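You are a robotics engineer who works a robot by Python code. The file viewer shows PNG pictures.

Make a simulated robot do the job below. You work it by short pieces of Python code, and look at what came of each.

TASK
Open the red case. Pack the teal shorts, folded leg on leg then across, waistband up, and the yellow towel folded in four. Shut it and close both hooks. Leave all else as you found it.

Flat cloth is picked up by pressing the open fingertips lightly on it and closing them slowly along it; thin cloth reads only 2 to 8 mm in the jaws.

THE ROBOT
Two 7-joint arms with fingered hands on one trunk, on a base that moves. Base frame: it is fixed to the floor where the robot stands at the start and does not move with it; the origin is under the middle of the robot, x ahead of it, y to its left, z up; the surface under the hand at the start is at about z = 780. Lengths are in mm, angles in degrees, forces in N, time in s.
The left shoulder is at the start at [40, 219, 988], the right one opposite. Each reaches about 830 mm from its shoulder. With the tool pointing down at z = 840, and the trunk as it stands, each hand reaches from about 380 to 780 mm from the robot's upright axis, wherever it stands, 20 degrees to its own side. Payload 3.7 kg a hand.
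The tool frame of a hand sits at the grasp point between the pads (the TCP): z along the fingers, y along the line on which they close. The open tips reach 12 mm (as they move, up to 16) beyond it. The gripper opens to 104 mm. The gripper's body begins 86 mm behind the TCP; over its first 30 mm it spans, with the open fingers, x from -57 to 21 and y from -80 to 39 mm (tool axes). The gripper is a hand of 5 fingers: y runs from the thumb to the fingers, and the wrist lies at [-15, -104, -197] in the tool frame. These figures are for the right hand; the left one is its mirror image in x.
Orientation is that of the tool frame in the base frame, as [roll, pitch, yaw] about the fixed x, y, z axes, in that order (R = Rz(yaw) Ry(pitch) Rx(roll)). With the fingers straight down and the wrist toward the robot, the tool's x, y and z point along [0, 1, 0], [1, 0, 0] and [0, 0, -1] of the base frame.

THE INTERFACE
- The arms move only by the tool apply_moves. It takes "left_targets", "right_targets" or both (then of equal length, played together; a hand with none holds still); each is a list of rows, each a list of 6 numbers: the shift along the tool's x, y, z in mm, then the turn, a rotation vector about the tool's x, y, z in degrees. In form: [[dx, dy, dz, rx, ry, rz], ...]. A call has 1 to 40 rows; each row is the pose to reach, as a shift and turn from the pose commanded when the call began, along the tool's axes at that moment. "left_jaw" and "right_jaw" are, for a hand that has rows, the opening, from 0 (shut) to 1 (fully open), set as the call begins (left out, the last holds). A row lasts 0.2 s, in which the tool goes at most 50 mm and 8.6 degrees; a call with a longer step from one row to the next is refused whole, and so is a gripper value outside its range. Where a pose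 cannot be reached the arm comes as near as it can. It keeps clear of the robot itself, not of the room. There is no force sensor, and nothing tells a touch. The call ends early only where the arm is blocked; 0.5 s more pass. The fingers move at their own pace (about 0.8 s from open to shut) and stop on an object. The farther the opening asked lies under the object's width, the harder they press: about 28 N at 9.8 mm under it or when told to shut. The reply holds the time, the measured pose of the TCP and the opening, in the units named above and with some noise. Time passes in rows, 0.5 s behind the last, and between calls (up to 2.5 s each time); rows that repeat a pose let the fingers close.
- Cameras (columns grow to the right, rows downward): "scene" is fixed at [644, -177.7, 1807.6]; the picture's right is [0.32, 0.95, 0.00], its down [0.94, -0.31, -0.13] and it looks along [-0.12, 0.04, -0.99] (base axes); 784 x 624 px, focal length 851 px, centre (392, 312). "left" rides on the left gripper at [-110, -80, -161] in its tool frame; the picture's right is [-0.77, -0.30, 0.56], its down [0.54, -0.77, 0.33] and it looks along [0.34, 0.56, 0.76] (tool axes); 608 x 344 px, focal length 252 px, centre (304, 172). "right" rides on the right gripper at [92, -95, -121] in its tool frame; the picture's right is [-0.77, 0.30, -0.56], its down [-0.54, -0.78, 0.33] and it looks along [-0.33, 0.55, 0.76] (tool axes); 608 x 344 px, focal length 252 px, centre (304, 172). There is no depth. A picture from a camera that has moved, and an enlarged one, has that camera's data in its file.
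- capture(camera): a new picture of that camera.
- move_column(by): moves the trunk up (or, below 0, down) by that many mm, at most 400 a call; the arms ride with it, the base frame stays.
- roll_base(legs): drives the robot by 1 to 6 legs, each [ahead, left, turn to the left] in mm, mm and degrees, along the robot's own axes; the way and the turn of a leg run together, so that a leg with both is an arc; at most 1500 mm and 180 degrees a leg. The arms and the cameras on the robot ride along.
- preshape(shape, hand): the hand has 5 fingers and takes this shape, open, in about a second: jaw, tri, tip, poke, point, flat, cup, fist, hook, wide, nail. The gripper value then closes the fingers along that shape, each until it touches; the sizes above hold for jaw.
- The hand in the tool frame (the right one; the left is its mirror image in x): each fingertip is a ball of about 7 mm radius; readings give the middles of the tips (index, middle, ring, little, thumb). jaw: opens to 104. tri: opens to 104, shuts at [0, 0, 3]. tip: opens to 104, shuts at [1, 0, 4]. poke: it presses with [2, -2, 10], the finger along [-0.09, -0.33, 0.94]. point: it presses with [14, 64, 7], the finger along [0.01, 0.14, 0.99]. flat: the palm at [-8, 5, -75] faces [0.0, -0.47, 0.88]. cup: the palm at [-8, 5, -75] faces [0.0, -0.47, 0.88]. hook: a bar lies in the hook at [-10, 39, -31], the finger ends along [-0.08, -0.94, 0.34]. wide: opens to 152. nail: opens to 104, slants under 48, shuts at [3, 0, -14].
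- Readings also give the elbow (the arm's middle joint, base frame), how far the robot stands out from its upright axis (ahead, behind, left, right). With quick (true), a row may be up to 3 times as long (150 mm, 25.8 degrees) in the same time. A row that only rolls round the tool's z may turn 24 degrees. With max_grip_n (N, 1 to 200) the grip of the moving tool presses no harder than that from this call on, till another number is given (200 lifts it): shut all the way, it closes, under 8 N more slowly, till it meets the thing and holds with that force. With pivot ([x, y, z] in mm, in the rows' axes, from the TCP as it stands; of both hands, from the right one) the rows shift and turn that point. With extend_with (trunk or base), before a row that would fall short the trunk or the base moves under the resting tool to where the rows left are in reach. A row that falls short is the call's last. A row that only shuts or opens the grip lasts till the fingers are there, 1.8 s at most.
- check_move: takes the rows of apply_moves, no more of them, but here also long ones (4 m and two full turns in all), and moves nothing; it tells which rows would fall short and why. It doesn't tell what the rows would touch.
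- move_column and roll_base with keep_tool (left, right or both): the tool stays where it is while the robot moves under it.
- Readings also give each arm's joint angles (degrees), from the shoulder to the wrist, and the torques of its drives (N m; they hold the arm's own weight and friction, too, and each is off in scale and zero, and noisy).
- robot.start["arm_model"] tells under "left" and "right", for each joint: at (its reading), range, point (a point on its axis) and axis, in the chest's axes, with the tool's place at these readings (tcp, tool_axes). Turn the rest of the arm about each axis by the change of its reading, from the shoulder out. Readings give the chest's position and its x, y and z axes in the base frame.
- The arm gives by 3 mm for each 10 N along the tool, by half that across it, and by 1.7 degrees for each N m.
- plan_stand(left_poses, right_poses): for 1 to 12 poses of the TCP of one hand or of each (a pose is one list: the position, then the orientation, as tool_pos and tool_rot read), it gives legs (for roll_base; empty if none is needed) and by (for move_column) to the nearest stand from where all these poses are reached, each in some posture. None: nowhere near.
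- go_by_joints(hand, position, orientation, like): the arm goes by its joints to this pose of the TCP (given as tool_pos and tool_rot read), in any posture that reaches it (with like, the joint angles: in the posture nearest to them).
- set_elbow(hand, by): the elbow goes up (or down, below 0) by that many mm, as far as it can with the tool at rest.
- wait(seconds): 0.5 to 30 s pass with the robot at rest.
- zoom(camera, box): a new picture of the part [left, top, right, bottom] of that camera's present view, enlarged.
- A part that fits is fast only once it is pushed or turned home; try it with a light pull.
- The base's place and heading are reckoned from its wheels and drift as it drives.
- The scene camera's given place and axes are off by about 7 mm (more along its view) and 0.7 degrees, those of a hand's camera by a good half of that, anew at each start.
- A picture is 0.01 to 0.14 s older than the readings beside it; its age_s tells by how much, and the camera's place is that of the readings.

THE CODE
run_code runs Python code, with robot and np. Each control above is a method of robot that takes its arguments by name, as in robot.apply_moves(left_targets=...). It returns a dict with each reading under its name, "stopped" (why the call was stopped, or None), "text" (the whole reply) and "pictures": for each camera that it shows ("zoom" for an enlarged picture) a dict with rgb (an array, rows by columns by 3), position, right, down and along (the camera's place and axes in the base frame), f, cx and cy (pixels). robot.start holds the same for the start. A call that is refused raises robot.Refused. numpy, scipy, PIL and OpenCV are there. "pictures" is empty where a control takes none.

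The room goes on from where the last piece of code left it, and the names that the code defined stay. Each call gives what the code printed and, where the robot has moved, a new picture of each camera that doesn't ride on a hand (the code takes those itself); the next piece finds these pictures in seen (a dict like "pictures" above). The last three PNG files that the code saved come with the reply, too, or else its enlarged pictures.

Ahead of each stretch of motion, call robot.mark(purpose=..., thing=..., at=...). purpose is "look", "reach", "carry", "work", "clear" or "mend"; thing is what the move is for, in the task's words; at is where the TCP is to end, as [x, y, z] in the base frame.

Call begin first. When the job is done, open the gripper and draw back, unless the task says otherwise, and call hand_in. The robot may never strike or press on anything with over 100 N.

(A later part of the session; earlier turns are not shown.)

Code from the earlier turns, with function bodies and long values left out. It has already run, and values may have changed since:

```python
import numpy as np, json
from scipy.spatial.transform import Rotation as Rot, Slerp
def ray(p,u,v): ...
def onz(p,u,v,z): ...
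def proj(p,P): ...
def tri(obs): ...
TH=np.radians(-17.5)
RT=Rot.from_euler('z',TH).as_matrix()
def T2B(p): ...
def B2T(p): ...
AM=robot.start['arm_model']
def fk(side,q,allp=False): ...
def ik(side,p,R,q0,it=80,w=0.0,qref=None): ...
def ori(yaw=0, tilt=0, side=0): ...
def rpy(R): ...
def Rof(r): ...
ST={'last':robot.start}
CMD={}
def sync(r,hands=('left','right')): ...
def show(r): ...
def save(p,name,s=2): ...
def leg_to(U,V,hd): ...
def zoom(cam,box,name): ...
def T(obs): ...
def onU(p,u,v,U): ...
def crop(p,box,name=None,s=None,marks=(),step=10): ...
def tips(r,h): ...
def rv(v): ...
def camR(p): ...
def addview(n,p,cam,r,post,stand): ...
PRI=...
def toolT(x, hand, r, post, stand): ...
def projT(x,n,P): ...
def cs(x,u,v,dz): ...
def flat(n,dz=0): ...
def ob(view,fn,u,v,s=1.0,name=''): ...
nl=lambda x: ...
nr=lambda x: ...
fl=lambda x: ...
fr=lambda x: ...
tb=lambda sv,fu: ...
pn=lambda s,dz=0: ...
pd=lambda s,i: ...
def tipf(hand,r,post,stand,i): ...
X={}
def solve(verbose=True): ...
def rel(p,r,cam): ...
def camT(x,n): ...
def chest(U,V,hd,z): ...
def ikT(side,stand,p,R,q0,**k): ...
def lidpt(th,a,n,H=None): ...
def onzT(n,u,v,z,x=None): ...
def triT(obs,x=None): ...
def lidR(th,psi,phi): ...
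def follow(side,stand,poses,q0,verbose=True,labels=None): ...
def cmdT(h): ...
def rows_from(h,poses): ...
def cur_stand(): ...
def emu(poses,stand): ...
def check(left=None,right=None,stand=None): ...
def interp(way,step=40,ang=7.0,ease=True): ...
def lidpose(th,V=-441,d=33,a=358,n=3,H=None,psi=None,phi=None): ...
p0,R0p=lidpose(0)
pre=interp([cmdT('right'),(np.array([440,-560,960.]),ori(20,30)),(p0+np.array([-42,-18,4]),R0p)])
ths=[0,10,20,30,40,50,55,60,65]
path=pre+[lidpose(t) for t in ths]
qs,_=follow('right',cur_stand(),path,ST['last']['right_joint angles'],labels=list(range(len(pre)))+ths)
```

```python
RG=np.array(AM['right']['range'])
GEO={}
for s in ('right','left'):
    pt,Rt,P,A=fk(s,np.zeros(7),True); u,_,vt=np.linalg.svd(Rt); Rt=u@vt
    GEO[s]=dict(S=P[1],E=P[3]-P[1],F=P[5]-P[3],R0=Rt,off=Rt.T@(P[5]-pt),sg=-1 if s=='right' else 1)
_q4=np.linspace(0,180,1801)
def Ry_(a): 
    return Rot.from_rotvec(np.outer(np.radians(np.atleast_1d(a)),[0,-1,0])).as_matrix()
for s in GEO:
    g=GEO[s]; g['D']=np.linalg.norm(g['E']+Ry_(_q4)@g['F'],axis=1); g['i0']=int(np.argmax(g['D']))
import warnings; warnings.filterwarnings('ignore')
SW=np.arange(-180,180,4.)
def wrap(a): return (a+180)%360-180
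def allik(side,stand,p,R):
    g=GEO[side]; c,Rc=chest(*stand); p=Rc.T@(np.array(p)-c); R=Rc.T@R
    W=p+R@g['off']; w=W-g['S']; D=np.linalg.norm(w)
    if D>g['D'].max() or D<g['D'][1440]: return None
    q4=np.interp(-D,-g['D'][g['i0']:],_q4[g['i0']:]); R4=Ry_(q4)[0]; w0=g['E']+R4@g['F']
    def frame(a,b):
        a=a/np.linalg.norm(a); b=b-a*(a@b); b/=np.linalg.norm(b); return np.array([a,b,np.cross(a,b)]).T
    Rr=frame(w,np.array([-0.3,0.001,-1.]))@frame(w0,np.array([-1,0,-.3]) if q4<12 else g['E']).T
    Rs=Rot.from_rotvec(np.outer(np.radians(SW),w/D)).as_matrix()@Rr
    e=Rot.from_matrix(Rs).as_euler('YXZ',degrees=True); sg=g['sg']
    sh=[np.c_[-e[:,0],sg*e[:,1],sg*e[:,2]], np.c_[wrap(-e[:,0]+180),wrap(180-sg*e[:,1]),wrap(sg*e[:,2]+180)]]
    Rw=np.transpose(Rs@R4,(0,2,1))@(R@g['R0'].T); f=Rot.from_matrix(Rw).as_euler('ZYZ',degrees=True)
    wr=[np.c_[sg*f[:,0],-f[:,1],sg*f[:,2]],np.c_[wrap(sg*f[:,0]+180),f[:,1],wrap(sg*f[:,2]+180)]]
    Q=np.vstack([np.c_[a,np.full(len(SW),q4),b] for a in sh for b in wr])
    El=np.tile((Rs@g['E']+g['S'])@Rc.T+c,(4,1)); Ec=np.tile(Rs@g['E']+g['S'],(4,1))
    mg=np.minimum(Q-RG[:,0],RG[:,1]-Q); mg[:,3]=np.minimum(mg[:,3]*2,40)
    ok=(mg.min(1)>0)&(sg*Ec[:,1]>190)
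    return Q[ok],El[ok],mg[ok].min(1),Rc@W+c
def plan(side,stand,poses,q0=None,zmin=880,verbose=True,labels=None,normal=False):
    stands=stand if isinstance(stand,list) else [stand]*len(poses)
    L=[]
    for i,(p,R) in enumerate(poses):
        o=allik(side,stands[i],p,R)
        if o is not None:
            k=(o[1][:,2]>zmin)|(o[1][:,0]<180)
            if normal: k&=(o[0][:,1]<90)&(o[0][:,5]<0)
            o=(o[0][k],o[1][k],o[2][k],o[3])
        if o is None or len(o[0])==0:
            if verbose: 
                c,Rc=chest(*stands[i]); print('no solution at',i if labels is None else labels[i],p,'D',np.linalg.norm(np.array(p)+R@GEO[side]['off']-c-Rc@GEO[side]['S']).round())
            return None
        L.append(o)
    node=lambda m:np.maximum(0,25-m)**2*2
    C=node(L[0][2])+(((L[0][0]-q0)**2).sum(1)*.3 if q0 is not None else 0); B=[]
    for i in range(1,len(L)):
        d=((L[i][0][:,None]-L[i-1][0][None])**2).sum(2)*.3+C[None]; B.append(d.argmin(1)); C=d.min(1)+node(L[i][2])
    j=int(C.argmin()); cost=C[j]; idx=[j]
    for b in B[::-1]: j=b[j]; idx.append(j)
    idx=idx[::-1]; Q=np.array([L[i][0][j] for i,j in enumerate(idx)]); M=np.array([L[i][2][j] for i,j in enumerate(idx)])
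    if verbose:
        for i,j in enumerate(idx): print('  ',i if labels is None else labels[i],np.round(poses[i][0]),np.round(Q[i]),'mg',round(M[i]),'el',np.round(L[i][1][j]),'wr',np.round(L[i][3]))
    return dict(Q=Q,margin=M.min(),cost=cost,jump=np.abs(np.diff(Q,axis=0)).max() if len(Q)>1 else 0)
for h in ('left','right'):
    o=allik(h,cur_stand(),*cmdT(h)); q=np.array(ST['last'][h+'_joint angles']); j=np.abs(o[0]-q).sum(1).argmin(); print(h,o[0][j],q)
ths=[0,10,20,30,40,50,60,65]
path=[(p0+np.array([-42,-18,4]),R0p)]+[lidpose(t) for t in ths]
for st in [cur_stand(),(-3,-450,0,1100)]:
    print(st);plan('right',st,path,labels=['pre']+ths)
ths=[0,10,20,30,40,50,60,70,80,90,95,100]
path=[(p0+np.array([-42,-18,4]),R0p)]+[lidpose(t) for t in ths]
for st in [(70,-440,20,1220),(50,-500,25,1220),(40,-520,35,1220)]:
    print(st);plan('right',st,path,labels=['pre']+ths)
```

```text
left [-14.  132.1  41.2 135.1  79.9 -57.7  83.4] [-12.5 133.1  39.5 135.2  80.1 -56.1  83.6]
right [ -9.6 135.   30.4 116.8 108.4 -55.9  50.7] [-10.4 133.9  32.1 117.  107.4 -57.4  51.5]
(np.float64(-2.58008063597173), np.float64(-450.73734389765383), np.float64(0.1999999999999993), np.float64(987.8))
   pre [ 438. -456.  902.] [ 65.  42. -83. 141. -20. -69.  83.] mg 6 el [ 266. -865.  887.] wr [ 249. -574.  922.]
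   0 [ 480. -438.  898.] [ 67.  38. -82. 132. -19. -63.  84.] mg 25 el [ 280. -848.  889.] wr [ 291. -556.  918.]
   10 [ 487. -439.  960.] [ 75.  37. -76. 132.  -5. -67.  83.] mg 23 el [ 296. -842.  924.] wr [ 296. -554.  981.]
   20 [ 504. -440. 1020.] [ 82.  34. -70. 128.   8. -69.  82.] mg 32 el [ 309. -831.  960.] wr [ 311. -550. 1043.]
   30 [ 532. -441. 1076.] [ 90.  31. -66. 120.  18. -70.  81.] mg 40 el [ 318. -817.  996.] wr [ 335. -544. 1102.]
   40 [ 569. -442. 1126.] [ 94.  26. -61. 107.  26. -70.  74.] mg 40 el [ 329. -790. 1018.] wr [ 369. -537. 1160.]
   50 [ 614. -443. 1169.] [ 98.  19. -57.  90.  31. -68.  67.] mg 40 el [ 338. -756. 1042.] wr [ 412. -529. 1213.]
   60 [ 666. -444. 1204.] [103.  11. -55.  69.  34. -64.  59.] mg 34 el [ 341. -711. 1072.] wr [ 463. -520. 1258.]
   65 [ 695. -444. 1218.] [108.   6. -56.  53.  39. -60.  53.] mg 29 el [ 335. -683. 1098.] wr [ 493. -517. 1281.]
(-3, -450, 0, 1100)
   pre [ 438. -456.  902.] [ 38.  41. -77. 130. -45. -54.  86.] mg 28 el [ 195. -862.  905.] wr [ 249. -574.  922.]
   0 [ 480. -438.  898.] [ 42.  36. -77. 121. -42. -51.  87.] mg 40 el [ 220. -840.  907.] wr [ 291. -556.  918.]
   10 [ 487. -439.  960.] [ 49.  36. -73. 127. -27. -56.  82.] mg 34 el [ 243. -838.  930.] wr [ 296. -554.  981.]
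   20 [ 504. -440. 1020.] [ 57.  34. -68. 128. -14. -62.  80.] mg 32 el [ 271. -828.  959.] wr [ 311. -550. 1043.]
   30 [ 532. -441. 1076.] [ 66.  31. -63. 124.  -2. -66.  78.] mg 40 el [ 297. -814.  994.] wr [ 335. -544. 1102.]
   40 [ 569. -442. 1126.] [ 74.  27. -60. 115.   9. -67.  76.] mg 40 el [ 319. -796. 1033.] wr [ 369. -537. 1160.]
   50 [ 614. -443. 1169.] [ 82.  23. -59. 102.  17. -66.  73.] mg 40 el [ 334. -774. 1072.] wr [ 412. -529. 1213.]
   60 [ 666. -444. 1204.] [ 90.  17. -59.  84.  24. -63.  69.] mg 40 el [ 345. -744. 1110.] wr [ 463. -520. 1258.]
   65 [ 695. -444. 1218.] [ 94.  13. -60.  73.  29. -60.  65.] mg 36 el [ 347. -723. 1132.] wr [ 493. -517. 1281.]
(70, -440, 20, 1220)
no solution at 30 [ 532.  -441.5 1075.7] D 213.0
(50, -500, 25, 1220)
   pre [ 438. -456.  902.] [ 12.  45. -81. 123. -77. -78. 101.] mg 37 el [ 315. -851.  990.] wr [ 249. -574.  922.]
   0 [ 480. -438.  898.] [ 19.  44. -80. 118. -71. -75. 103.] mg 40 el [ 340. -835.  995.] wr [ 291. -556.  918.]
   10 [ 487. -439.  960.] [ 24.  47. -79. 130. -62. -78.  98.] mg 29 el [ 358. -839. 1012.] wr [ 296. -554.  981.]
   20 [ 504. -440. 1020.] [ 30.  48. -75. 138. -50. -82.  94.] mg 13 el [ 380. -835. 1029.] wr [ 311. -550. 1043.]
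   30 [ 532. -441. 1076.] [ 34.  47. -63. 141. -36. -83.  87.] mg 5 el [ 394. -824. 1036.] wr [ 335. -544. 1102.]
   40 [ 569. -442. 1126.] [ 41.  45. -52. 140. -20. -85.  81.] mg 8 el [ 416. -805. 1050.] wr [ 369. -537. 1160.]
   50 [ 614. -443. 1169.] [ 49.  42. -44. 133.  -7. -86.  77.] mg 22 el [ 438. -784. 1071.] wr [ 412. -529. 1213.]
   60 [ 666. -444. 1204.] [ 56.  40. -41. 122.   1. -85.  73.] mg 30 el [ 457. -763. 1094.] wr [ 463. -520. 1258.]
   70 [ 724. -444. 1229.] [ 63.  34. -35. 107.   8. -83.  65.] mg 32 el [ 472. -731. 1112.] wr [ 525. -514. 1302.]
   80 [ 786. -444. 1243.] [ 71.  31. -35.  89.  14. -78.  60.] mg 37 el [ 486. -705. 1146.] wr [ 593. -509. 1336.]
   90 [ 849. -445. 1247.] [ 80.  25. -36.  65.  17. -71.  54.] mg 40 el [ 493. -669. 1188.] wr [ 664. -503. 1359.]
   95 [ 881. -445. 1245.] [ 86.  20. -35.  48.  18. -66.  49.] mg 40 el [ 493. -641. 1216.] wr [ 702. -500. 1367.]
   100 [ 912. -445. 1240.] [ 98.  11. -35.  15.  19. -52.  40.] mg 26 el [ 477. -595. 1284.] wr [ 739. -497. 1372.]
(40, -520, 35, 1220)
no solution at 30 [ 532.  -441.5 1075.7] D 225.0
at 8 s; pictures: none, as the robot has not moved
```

```python
def fkT(side,stand,q):
    c,Rc=chest(*stand); pt,Rt,P,A=fk(side,q,True); return c+Rc@pt,Rc@Rt,(Rc@P.T).T+c
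def jointpath(side,stand,qa,qb,n=10):
    for t in np.linspace(0,1,n+1):
        p,R,P=fkT(side,stand,np.array(qa)*(1-t)+np.array(qb)*t); print(round(t,1),'tcp',np.round(p),'z',np.round(R[:,2],1),'el',np.round(P[3]),'wr',np.round(P[5]))
stA=(-3,-450,0,1218)
p0,R0p=lidpose(0)
ths=[0,10,20,30,40,50,60,70,75]
pa=(p0+np.array([-60,-28,55]),ori(26,48))
path=[pa,(p0+np.array([-42,-18,4]),R0p)]+[lidpose(t) for t in ths]
o=plan('right',stA,path,labels=['a','pre']+ths)
jointpath('right',stA,ST['last']['right_joint angles'],o['Q'][0])
print('table right edge',onzT('R2',175,344,781),onzT('R2',322,62,781))
print('base left',onzT('S',286,90,200),onzT('S',277,90,280),onzT('S',250,0,280),onzT('S',11,95,280))
plan('right',(70,-370,20,1218),[lidpose(t) for t in (70,80,90,95,100,102)],q0=o['Q'][-2])
```

```text
a [ 420. -466.  953.] [  69.   37. -119.  128.  -40.  -76.  108.] mg 28 el [ 280. -843. 1115.] wr [ 232. -575. 1007.]
   pre [ 438. -456.  902.] [  62.   32. -123.  111.  -58.  -76.  122.] mg 24 el [ 278. -819. 1079.] wr [ 249. -574.  922.]
   0 [ 480. -438.  898.] [  64.   27. -121.  103.  -55.  -72.  125.] mg 26 el [ 291. -799. 1082.] wr [ 291. -556.  918.]
   10 [ 487. -439.  960.] [  69.   31. -115.  113.  -47.  -70.  121.] mg 32 el [ 294. -818. 1108.] wr [ 296. -554.  981.]
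   20 [ 504. -440. 1020.] [  73.   34. -108.  118.  -36.  -68.  117.] mg 39 el [ 296. -829. 1132.] wr [ 311. -550. 1043.]
   30 [ 532. -441. 1076.] [ 76.  34. -99. 119. -23. -66. 112.] mg 40 el [ 300. -831. 1151.] wr [ 335. -544. 1102.]
   40 [ 569. -442. 1126.] [ 80.  33. -89. 115.  -9. -63. 106.] mg 40 el [ 309. -824. 1169.] wr [ 369. -537. 1160.]
   50 [ 614. -443. 1169.] [ 82.  29. -82. 106.   3. -60.  98.] mg 40 el [ 320. -806. 1184.] wr [ 412. -529. 1213.]
   60 [ 666. -444. 1204.] [ 85.  23. -76.  92.  12. -56.  90.] mg 40 el [ 334. -777. 1198.] wr [ 463. -520. 1258.]
   70 [ 724. -444. 1229.] [ 91.  16. -76.  71.  26. -50.  80.] mg 39 el [ 346. -736. 1231.] wr [ 525. -514. 1302.]
   75 [ 755. -444. 1238.] [ 94.  10. -76.  57.  34. -46.  72.] mg 33 el [ 350. -705. 1247.] wr [ 558. -511. 1321.]
0.0 tcp [ 427. -692. 1225.] z [ 0.  0. -1.] el [  93. -889. 1440.] wr [ 322. -707. 1422.]
0.1 tcp [ 435. -799. 1198.] z [ 0.1 -0.  -1. ] el [  63. -927. 1401.] wr [ 318. -784. 1387.]
0.2 tcp [ 429. -876. 1147.] z [ 0.1 -0.  -1. ] el [  43. -957. 1352.] wr [ 311. -839. 1334.]
0.3 tcp [ 421. -916. 1083.] z [ 0.1 -0.1 -1. ] el [  37. -976. 1298.] wr [ 307. -865. 1268.]
0.4 tcp [ 422. -917. 1016.] z [ 0.1 -0.1 -1. ] el [  46. -985. 1242.] wr [ 308. -861. 1200.]
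0.5 tcp [ 433. -883.  959.] z [ 0.1 -0.1 -1. ] el [  68. -983. 1191.] wr [ 312. -829. 1139.]
0.6 tcp [ 452. -821.  921.] z [ 0.2 -0.1 -1. ] el [ 102. -971. 1149.] wr [ 313. -776. 1091.]
0.7 tcp [ 469. -739.  905.] z [ 0.3 -0.1 -0.9] el [ 145. -950. 1119.] wr [ 307. -714. 1057.]
0.8 tcp [ 475. -645.  910.] z [ 0.5  0.  -0.9] el [ 191. -921. 1104.] wr [ 290. -653. 1035.]
0.9 tcp [ 460. -550.  929.] z [ 0.6  0.1 -0.8] el [ 238. -885. 1103.] wr [ 264. -604. 1020.]
1.0 tcp [ 421. -467.  953.] z [ 0.7  0.3 -0.7] el [ 280. -844. 1116.] wr [ 233. -575. 1007.]
table right edge [ 292.1 -674.   781. ] [ 850.9 -672.9  781. ]
base left [  20.9 -182.5  200. ] [  52.4 -189.2  280. ] [-126.9 -239.2  280. ] [  48.9 -688.8  280. ]
   0 [ 724. -444. 1229.] [ 89.  66. -73. 116.  29. -65.  87.] mg 40 el [ 417. -775. 1223.] wr [ 525. -514. 1302.]
   1 [ 786. -444. 1243.] [ 92.  57. -71.  98.  38. -63.  76.] mg 40 el [ 444. -740. 1233.] wr [ 593. -509. 1336.]
   2 [ 849. -445. 1247.] [ 94.  47. -70.  76.  45. -60.  64.] mg 40 el [ 471. -691. 1243.] wr [ 664. -503. 1359.]
   3 [ 881. -445. 1245.] [ 95.  40. -67.  62.  48. -59.  56.] mg 40 el [ 483. -656. 1247.] wr [ 702. -500. 1367.]
   4 [ 912. -445. 1240.] [ 97.  32. -64.  43.  51. -57.  45.] mg 40 el [ 493. -611. 1260.] wr [ 739. -497. 1372.]
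   5 [ 924. -445. 1237.] [ 98.  29. -65.  35.  52. -54.  42.] mg 40 el [ 494. -592. 1267.] wr [ 751. -495. 1370.]
at 8 s; pictures: none, as the robot has not moved
```

```python
robot.mark(purpose='reach',thing='lid tab of the red case',at=list(T2B(p0)))
r=robot.move_column(by=230,keep_tool='right'); show(r); sync(r)
print(cur_stand())
pre=interp([cmdT('right'),(np.array([430,-560,975.]),ori(20,28)),pa,(p0+np.array([-42,-18,4]),R0p)])
check(right=pre+[lidpose(t) for t in ths])
```

```text
t 11.9 stopped: None | base [-141.0, -423.6, -17.3] T [  -7.1 -446.4] chest z 1218.2
  left T [ 412.5 -260.  1204.8] rpyT [165.2   0.1  90.4] w 103.6 q [-12.5 133.   39.6 135.4  80.1 -56.2  83.7] elbowT [  99.3   -8.6 1436. ]
  right T [ 431.3 -692.6  992.9] rpyT [-180.    -0.4   90.1] w 103.6 q [-41.3 131.1  23.4 130.9  49.5 -43.6  95.5] elbowT [ 194.8 -903.3 1368. ]
(np.float64(-1.145234406016673), np.float64(-451.9625852193467), np.float64(0.1999999999999993), np.float64(1218.2))
right hand would fall short: row 6, 7, 8, 9, 10, 11, 12, 13, 14, 15, 16, 17, 18, 19, 20 (row 6: joint 1, 2 at its end (1 is at the shoulder); short by 4.0 mm and 1.0 degrees; another posture of the arm reaches the last pose; with extend_with the robot looks for a place from which the rows are in reach)
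right fingertips at the last pose, as now bent (base frame): [[631.0, -666.0, 1271.0], [629.0, -682.0, 1265.0], [623.0, -698.0, 1262.0], [607.0, -714.0, 1270.0], [543.0, -628.0, 1204.0]]
at 12 s; pictures: scene
```

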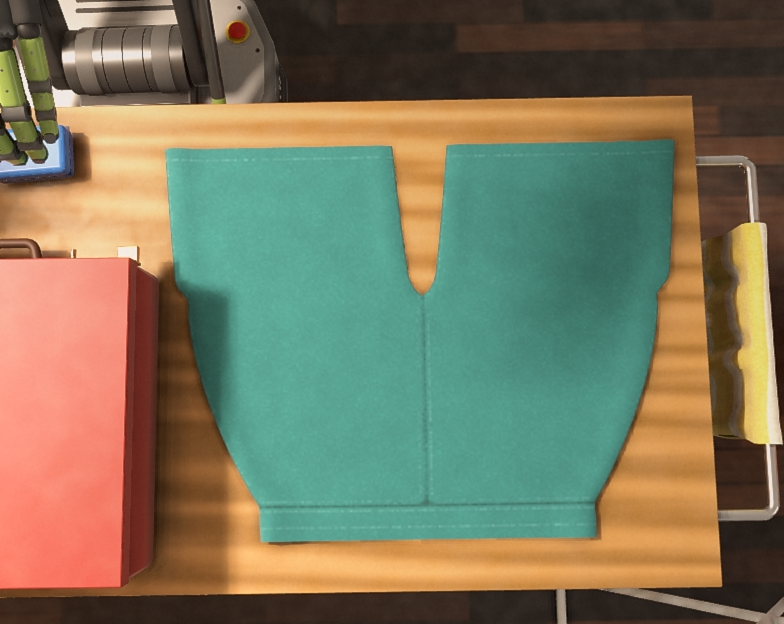

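```python
stA=cur_stand()
def jp_stats(side,stand,qa,qb):
    pts=[];
    for t in np.linspace(0,1,21):
        p,R,P=fkT(side,stand,np.array(qa)*(1-t)+np.array(qb)*t); pts.append(p)
    pts=np.array(pts); d=pts[-1]-pts[0]; d/=np.linalg.norm(d)
    dev=np.linalg.norm(np.cross(pts-pts[0],d),axis=1).max()
    return np.round(dev),pts.min(0).round(),pts.max(0).round(),np.linalg.norm(np.diff(pts,axis=0),axis=1).sum().round()
qa=ST['last']['right_joint angles']
for tgt in [(np.array([440,-520,1010.]),ori(22,38)),(np.array([450,-520,1050.]),ori(22,38)),pa]:
    Q,El,M,W=allik('right',stA,*tgt)
    k=np.where((Q[:,1]<90)&(Q[:,5]<0)&(M>15))[0]
    print(tgt[0])
    for j in k[::3]: print('  ',Q[j].round(),El[j].round(),jp_stats('right',stA,qa,Q[j]))
```

```text
[ 440. -520. 1010.]
[ 450. -520. 1050.]
[ 420.3 -466.2  952.7]
   [  79.   30. -131.  128.  -37.  -84.  117.] [ 313. -816. 1153.] (np.float64(135.0), array([ 396., -878.,  872.]), array([ 439., -467., 1001.]), np.float64(682.0))
   [  69.   36. -119.  128.  -40.  -77.  108.] [ 284. -843. 1114.] (np.float64(127.0), array([ 403., -875.,  880.]), array([ 444., -467., 1001.]), np.float64(668.0))
   [  57.   40. -106.  128.  -42.  -70.  100.] [ 249. -860. 1075.] (np.float64(120.0), array([ 410., -868.,  885.]), array([ 444., -467., 1001.]), np.float64(646.0))
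   [ 43.  42. -91. 128. -43. -62.  91.] [ 210. -866. 1036.] (np.float64(116.0), array([ 415., -855.,  887.]), array([ 441., -467.,  999.]), np.float64(617.0))
   [ 29.  41. -76. 128. -43. -54.  81.] [ 168. -861. 1000.] (np.float64(114.0), array([ 418., -839.,  886.]), array([ 439., -466.,  998.]), np.float64(583.0))
   [ 17.  37. -62. 128. -40. -47.  70.] [ 126. -845.  968.] (np.float64(115.0), array([ 417., -822.,  884.]), array([ 438., -466.,  997.]), np.float64(551.0))
   [  7.  31. -50. 128. -35. -40.  57.] [  84. -819.  942.] (np.float64(117.0), array([ 413., -807.,  880.]), array([ 437., -466.,  996.]), np.float64(525.0))
   [ -2.  24. -40. 128. -27. -34.  42.] [  46. -785.  923.] (np.float64(121.0), array([ 405., -794.,  874.]), array([ 435., -466.,  995.]), np.float64(506.0))
   [ -8.  15. -32. 128. -15. -30.  22.] [  12. -743.  911.] (np.float64(128.0), array([ 394., -784.,  868.]), array([ 432., -466.,  995.]), np.float64(497.0))
   [-13.   6. -25. 128.  -0. -29.  -0.] [ -16. -695.  907.] (np.float64(137.0), array([ 382., -776.,  861.]), array([ 430., -466.,  995.]), np.float64(496.0))
   [-17.  -4. -19. 128.  15. -30. -23.] [ -36. -644.  911.] (np.float64(148.0), array([ 368., -773.,  854.]), array([ 430., -466.,  995.]), np.float64(505.0))
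at 12 s; pictures: none, as the robot has not moved
```

```python
res=[]
for U in (420,450,480):
  for V in (-470,-520):
    for z in (1020,1060,1100):
      for tl in (15,30):
        tgt=(np.array([U,V,z],float),ori(20,tl)); o=allik('right',stA,*tgt)
        if o is None: continue
        Q,El,M,W=o; k=np.where((Q[:,1]<80)&(Q[:,5]<0)&(M>8)&(Q[:,0]>20)&(Q[:,0]<75))[0]
        for j in k[::3]:
            s=jp_stats('right',stA,qa,Q[j]); res.append((s[1][2],U,V,z,tl,Q[j].round(),s))
res.sort(key=lambda x:-x[0])
for x in res[:25]: print(x[1:])
```

```text
(420, -470, 1100, 15, array([ 73.,  28., -63., 133.,  39., -99.,  66.]), (np.float64(86.0), array([ 419., -832.,  995.]), array([ 449., -470., 1100.]), np.float64(548.0)))
(420, -520, 1100, 15, array([ 73.,  40., -61., 137.,  45., -92.,  64.]), (np.float64(100.0), array([ 415., -823.,  995.]), array([ 438., -520., 1100.]), np.float64(470.0)))
(420, -520, 1100, 15, array([  62.,   33.,  -49.,  137.,   40., -100.,   55.]), (np.float64(98.0), array([ 415., -826.,  995.]), array([ 437., -520., 1100.]), np.float64(480.0)))
(420, -520, 1100, 15, array([  53.,   26.,  -39.,  137.,   35., -107.,   46.]), (np.float64(97.0), array([ 414., -830.,  995.]), array([ 436., -520., 1100.]), np.float64(493.0)))
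(450, -470, 1100, 15, array([ 74.,  29., -63., 127.,  40., -93.,  63.]), (np.float64(91.0), array([ 427., -839.,  995.]), array([ 472., -470., 1100.]), np.float64(565.0)))
(450, -470, 1100, 30, array([ 75.,  35., -75., 136.,  21., -85.,  74.]), (np.float64(82.0), array([ 424., -830.,  995.]), array([ 470., -470., 1100.]), np.float64(542.0)))
(450, -520, 1100, 15, array([ 74.,  40., -62., 131.,  45., -87.,  61.]), (np.float64(105.0), array([ 425., -832.,  995.]), array([ 462., -520., 1100.]), np.float64(489.0)))
(450, -520, 1100, 15, array([ 63.,  34., -50., 131.,  40., -95.,  52.]), (np.float64(104.0), array([ 425., -835.,  995.]), array([ 462., -520., 1100.]), np.float64(499.0)))
(450, -520, 1100, 15, array([  54.,   26.,  -40.,  131.,   35., -102.,   43.]), (np.float64(103.0), array([ 425., -839.,  995.]), array([ 462., -520., 1100.]), np.float64(512.0)))
(450, -520, 1100, 30, array([ 70.,  46., -69., 140.,  23., -79.,  69.]), (np.float64(95.0), array([ 422., -822.,  995.]), array([ 460., -520., 1100.]), np.float64(464.0)))
(450, -520, 1100, 30, array([ 57.,  41., -55., 140.,  22., -83.,  58.]), (np.float64(90.0), array([ 423., -819.,  995.]), array([ 460., -520., 1100.]), np.float64(460.0)))
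(450, -520, 1100, 30, array([ 47.,  34., -44., 140.,  20., -88.,  47.]), (np.float64(85.0), array([ 422., -817.,  995.]), array([ 459., -520., 1100.]), np.float64(461.0)))
(450, -520, 1100, 30, array([ 39.,  25., -35., 140.,  17., -91.,  36.]), (np.float64(82.0), array([ 422., -817.,  995.]), array([ 458., -520., 1100.]), np.float64(466.0)))
(480, -470, 1100, 15, array([ 75.,  29., -64., 121.,  40., -88.,  60.]), (np.float64(100.0), array([ 430., -848.,  995.]), array([ 496., -470., 1100.]), np.float64(587.0)))
(480, -470, 1100, 30, array([ 72.,  34., -71., 130.,  21., -81.,  68.]), (np.float64(90.0), array([ 430., -837.,  995.]), array([ 494., -470., 1100.]), np.float64(559.0)))
(480, -520, 1100, 15, array([ 75.,  39., -63., 125.,  45., -83.,  57.]), (np.float64(115.0), array([ 430., -842.,  995.]), array([ 487., -520., 1100.]), np.float64(513.0)))
(480, -520, 1100, 15, array([ 64.,  34., -51., 125.,  41., -91.,  49.]), (np.float64(115.0), array([ 430., -845.,  995.]), array([ 488., -520., 1100.]), np.float64(523.0)))
(480, -520, 1100, 15, array([ 56.,  27., -40., 125.,  35., -97.,  41.]), (np.float64(115.0), array([ 430., -849.,  995.]), array([ 488., -520., 1100.]), np.float64(537.0)))
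(480, -520, 1100, 30, array([ 72.,  45., -70., 134.,  24., -74.,  67.]), (np.float64(104.0), array([ 430., -830.,  995.]), array([ 486., -520., 1100.]), np.float64(483.0)))
(480, -520, 1100, 30, array([ 59.,  40., -56., 134.,  23., -78.,  56.]), (np.float64(100.0), array([ 430., -827.,  995.]), array([ 486., -520., 1100.]), np.float64(480.0)))
(480, -520, 1100, 30, array([ 49.,  34., -44., 134.,  21., -83.,  46.]), (np.float64(96.0), array([ 430., -825.,  995.]), array([ 486., -520., 1100.]), np.float64(481.0)))
(480, -520, 1100, 30, array([ 41.,  25., -35., 134.,  18., -87.,  35.]), (np.float64(94.0), array([ 430., -825.,  995.]), array([ 485., -520., 1100.]), np.float64(486.0)))
(420, -520, 1060, 15, array([ 71.,  42., -69., 138.,  38., -86.,  67.]), (np.float64(73.0), array([ 410., -824.,  994.]), array([ 434., -520., 1060.]), np.float64(469.0)))
(480, -520, 1100, 15, array([  49.,   18.,  -32.,  125.,   29., -103.,   31.]), (np.float64(117.0), array([ 430., -854.,  994.]), array([ 489., -520., 1100.]), np.float64(554.0)))
(450, -520, 1060, 15, array([ 73.,  42., -70., 132.,  39., -82.,  64.]), (np.float64(76.0), array([ 420., -833.,  993.]), array([ 458., -520., 1060.]), np.float64(487.0)))
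at 12 s; pictures: none, as the robot has not moved
```

```python
tgt=(np.array([450,-495,1055.]),ori(20,22))
pre=interp([tgt,pa,(p0+np.array([-42,-18,4]),R0p)])
o=plan('right',stA,[tgt]+pre+[lidpose(t) for t in ths],normal=True)
print(jp_stats('right',stA,qa,o['Q'][0]))
def gobj(h,p,R,like):
    r=robot.go_by_joints(hand=h,position=[float(v) for v in T2B(p)],orientation=[float(v) for v in rpy(RT@R)],like=[float(v) for v in like]); show(r); CMD[h]=(T2B(p),RT@R); return r
if o['margin']>5 and jp_stats('right',stA,qa,o['Q'][0])[1][2]>960:
    gobj('right',*tgt,o['Q'][0])
    check(right=pre+[lidpose(t) for t in ths])
```

```text
0 [ 450. -495. 1055.] [  96.   40. -101.  134.   28.  -72.   89.] mg 20 el [ 294. -858. 1243.] wr [ 295. -568. 1199.]
   1 [ 447. -492. 1043.] [  94.   40. -104.  135.   20.  -72.   92.] mg 18 el [ 295. -857. 1231.] wr [ 286. -569. 1178.]
   2 [ 440. -485. 1020.] [  88.   39. -108.  136.    4.  -74.   97.] mg 15 el [ 296. -856. 1203.] wr [ 269. -571. 1136.]
   3 [ 433. -479.  997.] [  81.   39. -113.  136.  -12.  -75.  101.] mg 17 el [ 295. -853. 1172.] wr [ 254. -573. 1092.]
   4 [ 426. -472.  974.] [  75.   38. -117.  133.  -28.  -76.  105.] mg 23 el [ 290. -848. 1142.] wr [ 242. -574. 1048.]
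   5 [ 421. -466.  950.] [  68.   36. -119.  127.  -42.  -77.  109.] mg 28 el [ 283. -842. 1112.] wr [ 233. -575. 1002.]
   6 [ 433. -459.  918.] [  62.   34. -120.  117.  -54.  -75.  116.] mg 27 el [ 275. -833. 1083.] wr [ 243. -574.  948.]
   7 [ 438. -456.  902.] [  59.   33. -119.  111.  -60.  -74.  120.] mg 28 el [ 271. -827. 1069.] wr [ 249. -574.  922.]
   8 [ 480. -438.  898.] [  61.   29. -117.  103.  -57.  -70.  123.] mg 30 el [ 285. -806. 1071.] wr [ 291. -556.  918.]
   9 [ 487. -439.  960.] [  65.   33. -111.  113.  -48.  -68.  118.] mg 36 el [ 287. -824. 1095.] wr [ 296. -554.  981.]
   10 [ 504. -440. 1020.] [  69.   35. -103.  119.  -37.  -67.  114.] mg 40 el [ 291. -833. 1116.] wr [ 311. -550. 1043.]
   11 [ 532. -441. 1076.] [ 72.  35. -94. 119. -24. -65. 108.] mg 40 el [ 298. -833. 1134.] wr [ 335. -544. 1102.]
   12 [ 569. -442. 1126.] [ 76.  33. -85. 115. -10. -63. 102.] mg 40 el [ 308. -824. 1152.] wr [ 369. -537. 1160.]
   13 [ 614. -443. 1169.] [ 79.  29. -78. 106.   2. -60.  94.] mg 40 el [ 322. -804. 1168.] wr [ 412. -529. 1213.]
   14 [ 666. -444. 1204.] [ 82.  23. -72.  92.  11. -58.  86.] mg 40 el [ 337. -774. 1184.] wr [ 463. -520. 1258.]
   15 [ 724. -444. 1229.] [ 89.  15. -72.  72.  25. -52.  77.] mg 38 el [ 350. -735. 1220.] wr [ 525. -514. 1302.]
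   16 [ 755. -444. 1238.] [ 92.  10. -72.  58.  32. -48.  71.] mg 33 el [ 354. -705. 1238.] wr [ 558. -511. 1321.]
(np.float64(65.0), array([ 419., -831.,  990.]), array([ 459., -495., 1055.]), np.float64(507.0))
t 17.5 stopped: None | base [-141.0, -423.6, -17.3] T [  -7.1 -446.4] chest z 1221.2
  left T [ 412.6 -259.3 1205.1] rpyT [165.2   0.1  90.4] w 103.6 q [-12.6 133.   39.2 135.7  79.4 -56.   84.3] elbowT [  99.1   -8.8 1439. ]
  right T [ 450.2 -495.3 1055.1] rpyT [158.3  -0.1 109.8] w 103.6 q [ 91.8  40.4 -96.8 134.   28.2 -73.7  86.1] elbowT [ 293.  -859.7 1227.9]
every row is in reach
right fingertips at the last pose, as now bent (base frame): [[632.0, -666.0, 1270.0], [630.0, -682.0, 1264.0], [624.0, -698.0, 1261.0], [608.0, -714.0, 1269.0], [544.0, -629.0, 1203.0]]
at 18 s; pictures: scene
```

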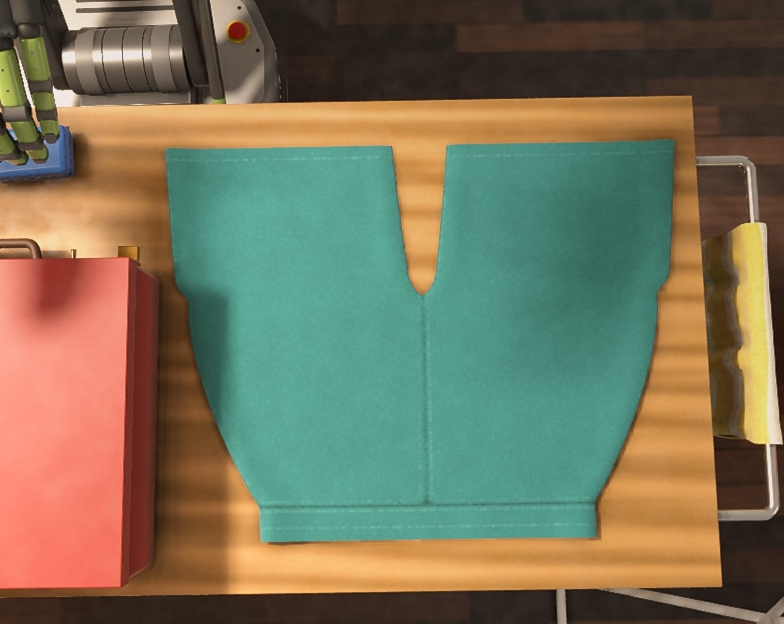

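```python
def move(left=None,right=None,lj=None,rj=None,quiet=False,**kw):
    P={'left':left,'right':right}; n=max(len(p) for p in P.values() if p is not None)
    for h in P:
        if P[h] is not None and len(P[h])<n: P[h]=list(P[h])+[P[h][-1]]*(n-len(P[h]))
    for i in range(0,n,40):
        a=dict(kw)
        for h,j in (('left',lj),('right',rj)):
            if P[h] is not None:
                a[h+'_targets']=rows_from(h,P[h][i:i+40])
                if j is not None: a[h+'_jaw']=float(j)
        r=robot.apply_moves(**a)
        if r['stopped']:
            print('STOPPED',r['text']); sync(r,[h for h in P if P[h] is not None]); break
        for h in P:
            if P[h] is not None:
                p,R=P[h][min(i+39,n-1)]; CMD[h]=(T2B(p),RT@R)
        if 'short' in r['text']: print(r['text']); break
    ST['last']=r
    if not quiet:
        show(r)
    for h in P:
        if P[h] is not None: print('   err',h,B2T(r[h+'_tool_pos'])-cmdT(h)[0],'w',r[h+'_gripper_width'])
    return r
def cap(cam,name=None,s=2):
    p=robot.capture(camera=cam)['pictures'][cam]
    if name: save(p,name,s)
    return p
r=move(right=pre,rj=0.3); st3=r
print(r['right_fingertips'])
R3=cap('right','right.png'); L3=cap('left','left.png')
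print(rel(R3,st3,'right'))
Z3=zoom('right',[230,90,450,260],'z1.png')
```

```text
t 20.0 stopped: None | base [-141.0, -423.6, -17.3] T [  -7.1 -446.4] chest z 1218.2
  left T [ 412.5 -259.1 1205. ] rpyT [165.2   0.1  90.4] w 103.6 q [-12.3 133.1  39.3 135.4  80.1 -56.   83.7] elbowT [  98.1   -9.  1437.1]
  right T [ 438.8 -456.4  902.6] rpyT [123.2   0.  118. ] w 29.1 q [  56.5   34.3 -115.7  112.   -60.6  -71.8  118. ] elbowT [ 260.4 -833.4 1062. ]
   err right [ 0.5 -0.2  0.9] w 29.1
[[6.5, 23.9, 4.9], [-10.7, 22.4, 4.0], [-27.1, 23.0, -0.1], [-42.2, 24.7, -11.9], [-0.3, -24.0, 4.4]]
(array([  94.3,  -63.5, -171.5]), [[-0.773, 0.293, -0.563], [-0.543, -0.764, 0.348], [-0.328, 0.575, 0.75]])
at 20 s; pictures: scene, right.png, left.png, z1.png
```

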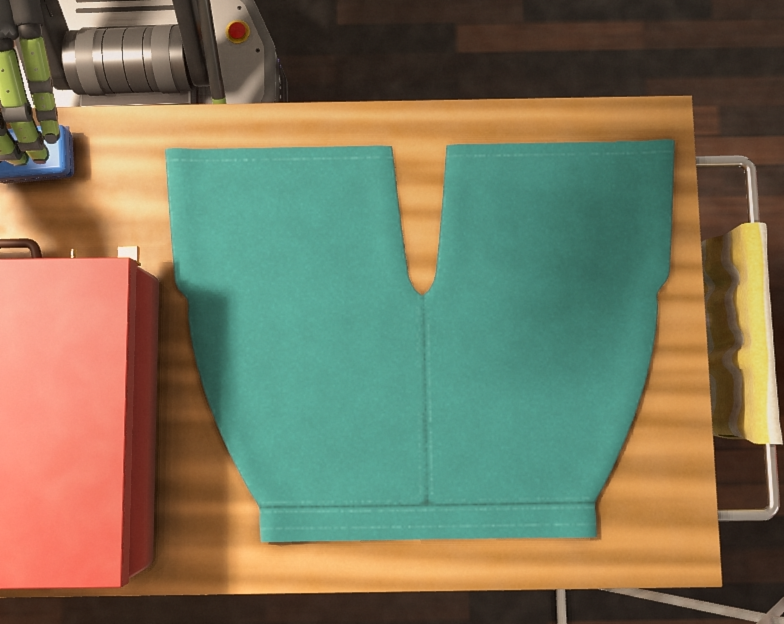

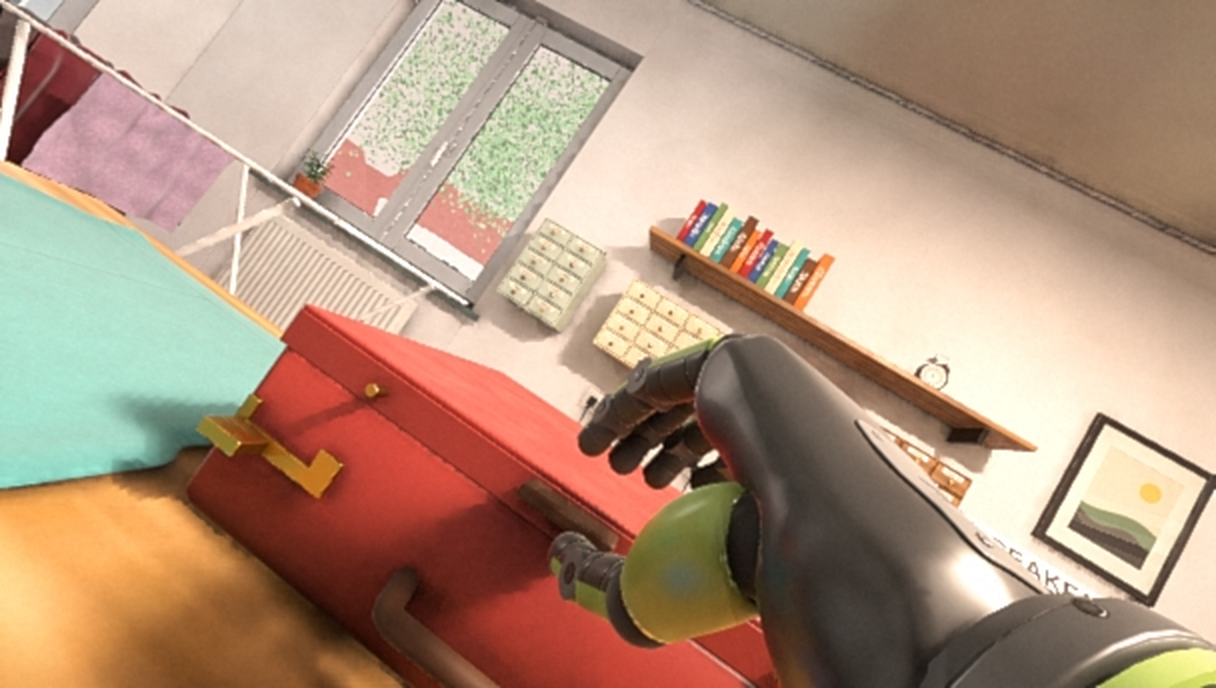

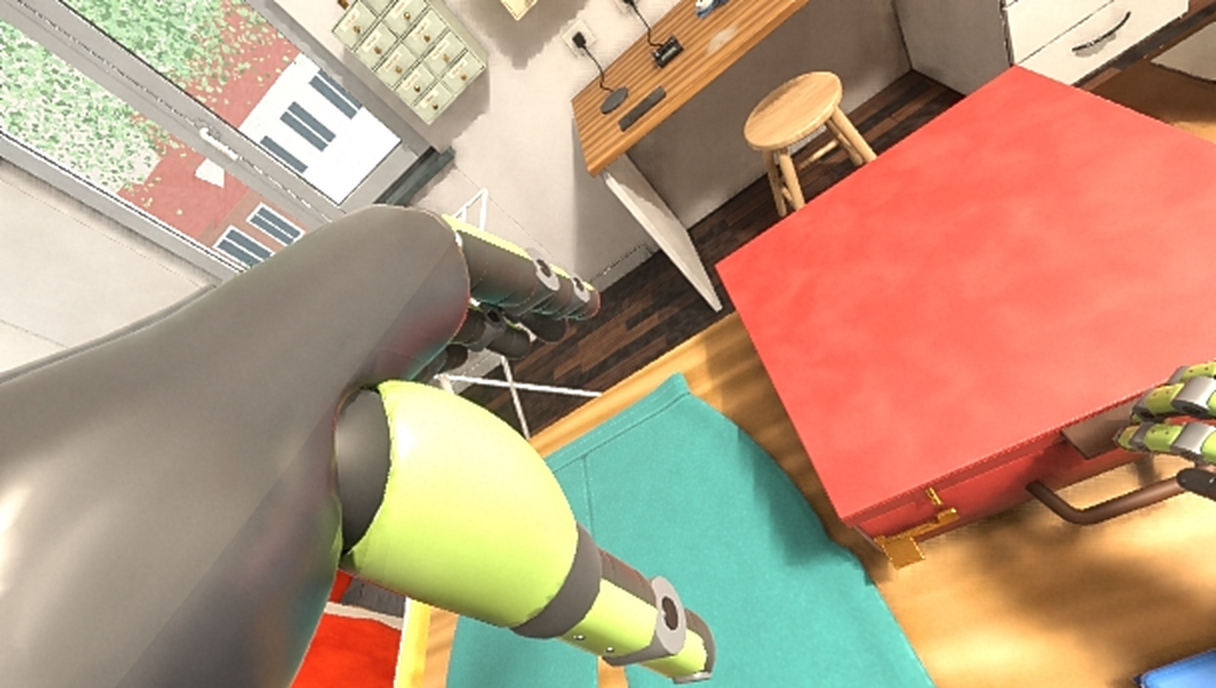

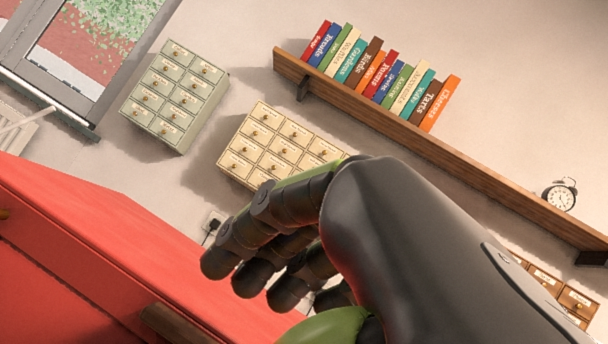

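```python
Z3=zoom('right',[230,185,370,300],'z1.png')
Z3b=zoom('right',[85,140,215,260],'z2.png')
Z3c=zoom('left',[500,165,608,265],'z3.png')
```

```text
at 20 s; pictures: z1.png, z2.png, z3.png
```

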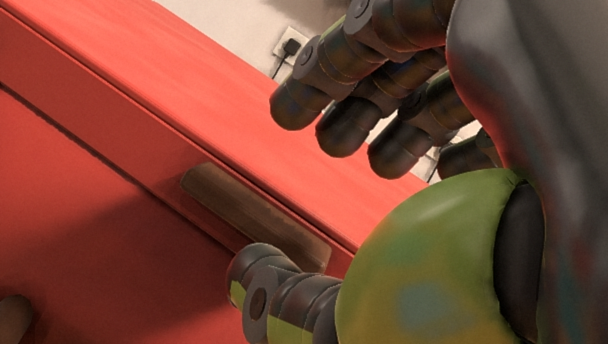

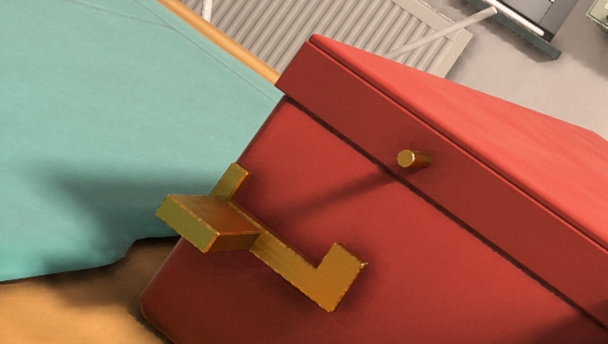

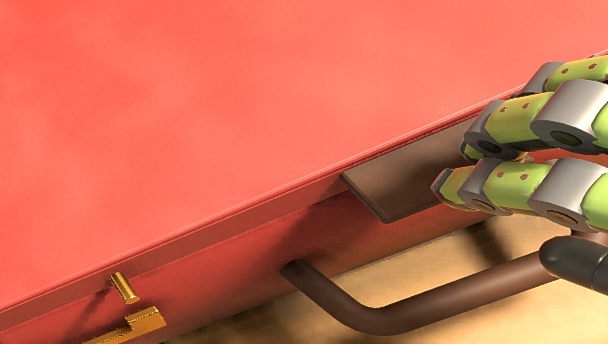

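```python
PRI['r3']=(np.zeros(6),[2.5]*3+[.3]*3)
for n,p in dict(R3=R3,Z3=Z3,Z3b=Z3b).items(): addview(n,p,'right',st3,'r3',1)
for n,p in dict(L3=L3,Z3c=Z3c).items(): addview(n,p,'left',st3,'l1',1)
ob('Z3b',nl,313,34,2.5,'nl');ob('Z3b',fl,593,130,3,'fl');ob('Z3b',pn(1),406,158,2,'pin');ob('Z3b',pd(1,2),168,195,2,'pad');ob('Z3b',pd(1,1),217,232,2,'pad')
ob('L3',nl,420,260,1,'nl');ob('L3',fl,358,133,1,'fl');ob('L3',fr,507,33,1,'fr')
ob('Z3c',tb(1,1),385,220,2.5,'tab');ob('Z3c',tb(1,0),342,173,2.5,'tab');ob('Z3c',pn(1),133,299,2.5,'pin')
ob('Z3',tb(1,0),208,161,4,'tab')
for i,(a,b) in {0:(294,106),1:(340,133),2:(391,156),4:(256,272)}.items(): ob('Z3',tipf('right',st3,'r3',1,i),a,b,3,'tipR3')
ob('Z3c',tipf('right',st3,'r3',1,4),561,256,4,'thumbR3');ob('Z3c',tipf('right',st3,'r3',1,0),455,188,5,'idxR3')
# hook outline (left hook), case frame
for n,g in dict(hp1=[-8,108,-50],hp2=[-8,122,-50],hp3=[-8,108,-70],hn=[-8,172,-50],lb=[0,180,-22]).items(): PRI[n]=(np.array(g,float),[30]*3)
cp=lambda n,s=1:(lambda x:cs(x,x[n][0],s*x[n][1],x[n][2]))
ob('Z3b',cp('hp1'),362,264,2,'hp1');ob('ZL',cp('hp1'),382,131,2,'hp1');ob('ZR',cp('hp1',-1),180,123,2,'hp1')
ob('Z3b',cp('hp2'),334,243,2,'hp2');ob('ZL',cp('hp2'),337,155,2,'hp2');ob('ZR',cp('hp2',-1),217,154,2,'hp2')
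ob('Z3b',cp('hp3'),331,312,2,'hp3');ob('ZL',cp('hp3'),403,164,2,'hp3');ob('ZR',cp('hp3',-1),166,153,2,'hp3')
ob('Z3b',cp('hn'),233,163,2,'hn');ob('ZL',cp('hn'),172,238,2,'hn');ob('ZR',cp('hn',-1),368,251,2,'hn')
ob('Z3b',cp('lb'),275,86,2.5,'lb');ob('ZL',cp('lb'),94,192,2.5,'lb');ob('ZR',cp('lb',-1),441,219,2.5,'lb')
solve()
tp,tR=toolT(X,'right',st3,'r3',1); off=tp-B2T(st3['right_tool_pos']); print('true-told',off)
print('tab centre top (told)',cs(X,-10.6,0,X['tab'][2])-off,'front face',cs(X,0,0,0)-off,'hinge',cs(X,X['case'][4],0,X['lb'][2])-off)
```

```text
scene [-6.3, -0.77, 2.91, -0.52, -0.58, -0.35] +- [4.3, 3.9, 4.1, 0.2, 0.3, 0.3]
left [3.16, 8.94, 4.3, 0.33, -0.17, 0.23] +- [1.0, 1.0, 1.0, 0.3, 0.3, 0.3]
right [-1.67, -3.23, 0.02, 0.06, -0.13, -0.3] +- [1.0, 1.0, 1.0, 0.2, 0.2, 0.3]
l0 [-2.11, -1.53, -2.31, 0.05, 0.15, -0.21] +- [2.5, 2.1, 2.4, 0.3, 0.3, 0.3]
l1 [2.95, -2.56, -1.7, -0.19, -0.05, 0.24] +- [1.9, 1.7, 1.7, 0.3, 0.2, 0.2]
r0 [-2.22, 0.71, -1.25, -0.05, 0.2, 0.51] +- [1.9, 1.7, 1.7, 0.2, 0.2, 0.3]
s0 [0.33, 0.08, 0.02] +- [1.5, 1.5, 0.1]
s1 [-2.01, -0.76, 0.2] +- [3.0, 3.0, 0.2]
zt [780.91] +- [2.2]
case [483.1, -447.65, -0.71, 180.62, 347.96, 897.82] +- [3.3, 3.3, 0.3, 0.8, 1.8, 1.8]
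tab [23.86, 21.54, -4.28] +- [0.2, 0.5, 0.9]
pin [-12.06, 114.4, -13.0] +- [0.6, 0.6, 0.9]
pad [-25.6, 145.77, 168.94, -64.09] +- [0.6, 0.7, 0.8, 0.9]
tfl [868.63, 396.55] +- [3.9, 3.9]
wL [810.35, 250.31] +- [3.5, 3.3]
wLb [768.97, 251.58] +- [3.3, 3.2]
hLo [331.78, 372.31] +- [2.8, 2.9]
hRi [329.79, 21.12] +- [2.4, 2.5]
cr [516.68, 53.62] +- [2.7, 2.8]
seam [767.06, 53.44] +- [3.2, 3.2]
wRb [767.85, -143.53] +- [3.4, 3.4]
r3 [2.41, 3.57, 8.97, 0.35, -0.21, -0.07] +- [1.8, 1.6, 2.0, 0.3, 0.3, 0.3]
hp1 [-5.89, 107.84, -52.04] +- [0.9, 0.6, 1.1]
hp2 [-6.83, 120.62, -51.87] +- [0.9, 0.7, 1.1]
hp3 [-6.17, 107.5, -70.92] +- [0.9, 0.6, 1.2]
hn [-5.64, 171.25, -52.17] +- [1.0, 0.9, 1.2]
lb [0.93, 180.65, -23.9] +- [1.2, 1.0, 1.3]
cost 51.18837388752026 [('L1', 'tfl', [-0.4, -2.0]), ('R0', 'cr', [0.2, -2.2]), ('R0', 'wRb', [-0.3, 1.7]), ('S', 'nl', [1.5, -0.3]), ('R0', 'fr', [0.1, -2.1]), ('Z3', 'tipR3', [-0.0, -1.9]), ('Z3', 'tipR3', [-0.1, 3.0])]
true-told [0.4 4.4 9. ]
tab centre top (told) [ 472.1 -451.9  884.6] front face [ 482.7 -452.1  888.9] hinge [ 830.6 -456.4  864.9]
at 20 s; pictures: none, as the robot has not moved
```

```python
HINGE=np.array([830.6,865.])
LP=lambda th,**k: lidpose(th,**{**dict(V=-448-4*(1-np.cos(np.radians(th))),d=33,a=360,n=6.5),**k})
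p0,R0p=LP(0); print(p0)
path=interp([cmdT('right'),(p0+np.array([-26,-9,0]),R0p),(p0,R0p)],step=16,ease=False)
r=move(right=path); st4=r
R4=cap('right'); Z4=zoom('right',[220,170,380,310],'z1.png'); Z4c=zoom('left',[500,165,608,265],'z3.png')
print([B2T(t) for t in tips(r,'right')])
```

```text
[ 475.9 -445.2  887.2]
t 21.6 stopped: None | base [-141.0, -423.6, -17.3] T [  -7.1 -446.4] chest z 1217.9
  left T [ 412.7 -259.  1205. ] rpyT [165.2   0.1  90.4] w 103.6 q [-12.2 133.1  39.4 135.3  80.2 -56.1  83.7] elbowT [  98.3   -8.9 1436.1]
  right T [ 476.4 -445.4  887.3] rpyT [123.2   0.  117.9] w 29.1 q [  57.4   30.5 -114.3  103.2  -59.4  -68.   122.6] elbowT [ 272.6 -814.7 1060.1]
   err right [ 0.4 -0.2  0.1] w 29.1
[array([ 488.5, -431.6,  904.6]), array([ 495.2, -447.5,  903.9]), array([ 500.1, -463.5,  906.6]), array([ 499.3, -481. ,  914.5]), array([ 468.2, -450.1,  864.8])]
at 22 s; pictures: scene, z1.png, z3.png
```

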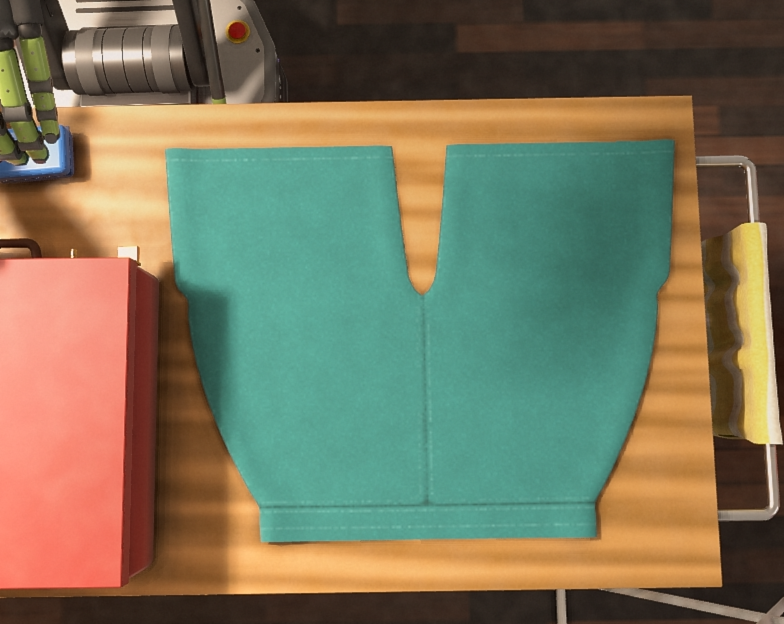

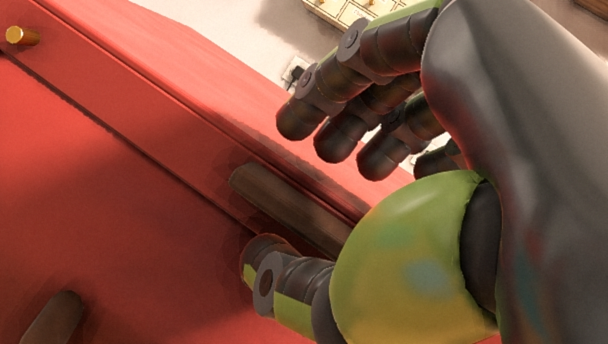

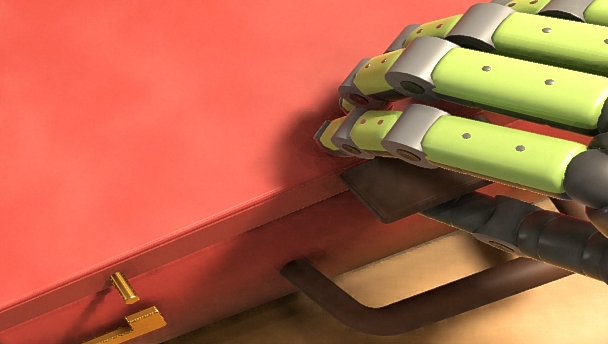

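```python
robot.mark(purpose='work',thing='lid of the red case',at=list(T2B(LP(100)[0])))
path=[LP(t) for t in (0.3,1.5,4,8,13,18,23,28,33,37,40)]
r=move(right=path,rj=0.19); st5=r
R5=cap('right','right.png'); Z5=zoom('right',[220,170,380,310],'z1.png'); L5=cap('left','left.png')
print(r['right_fingertips'])
```

```text
t 24.2 stopped: None | base [-141.0, -423.6, -17.3] T [  -7.1 -446.4] chest z 1218.1
  left T [ 412.7 -259.1 1204.9] rpyT [165.2   0.1  90.4] w 103.6 q [-12.2 133.1  39.3 135.4  80.2 -56.1  83.7] elbowT [  98.3   -8.9 1436.1]
  right T [ 567.4 -449.8 1116. ] rpyT [128.1 -15.1 109. ] w 20.4 q [ 83.   34.3 -95.2 116.2 -10.9 -63.6 110.9] elbowT [ 309.3 -831.5 1183.9]
   err right [0.1 0.5 0. ] w 20.4
[[5.8, 17.3, 4.0], [-10.8, 16.5, 4.0], [-27.1, 18.1, -0.3], [-42.6, 18.6, -11.6], [-0.1, -16.7, 3.2]]
at 24 s; pictures: scene, right.png, z1.png, left.png
```

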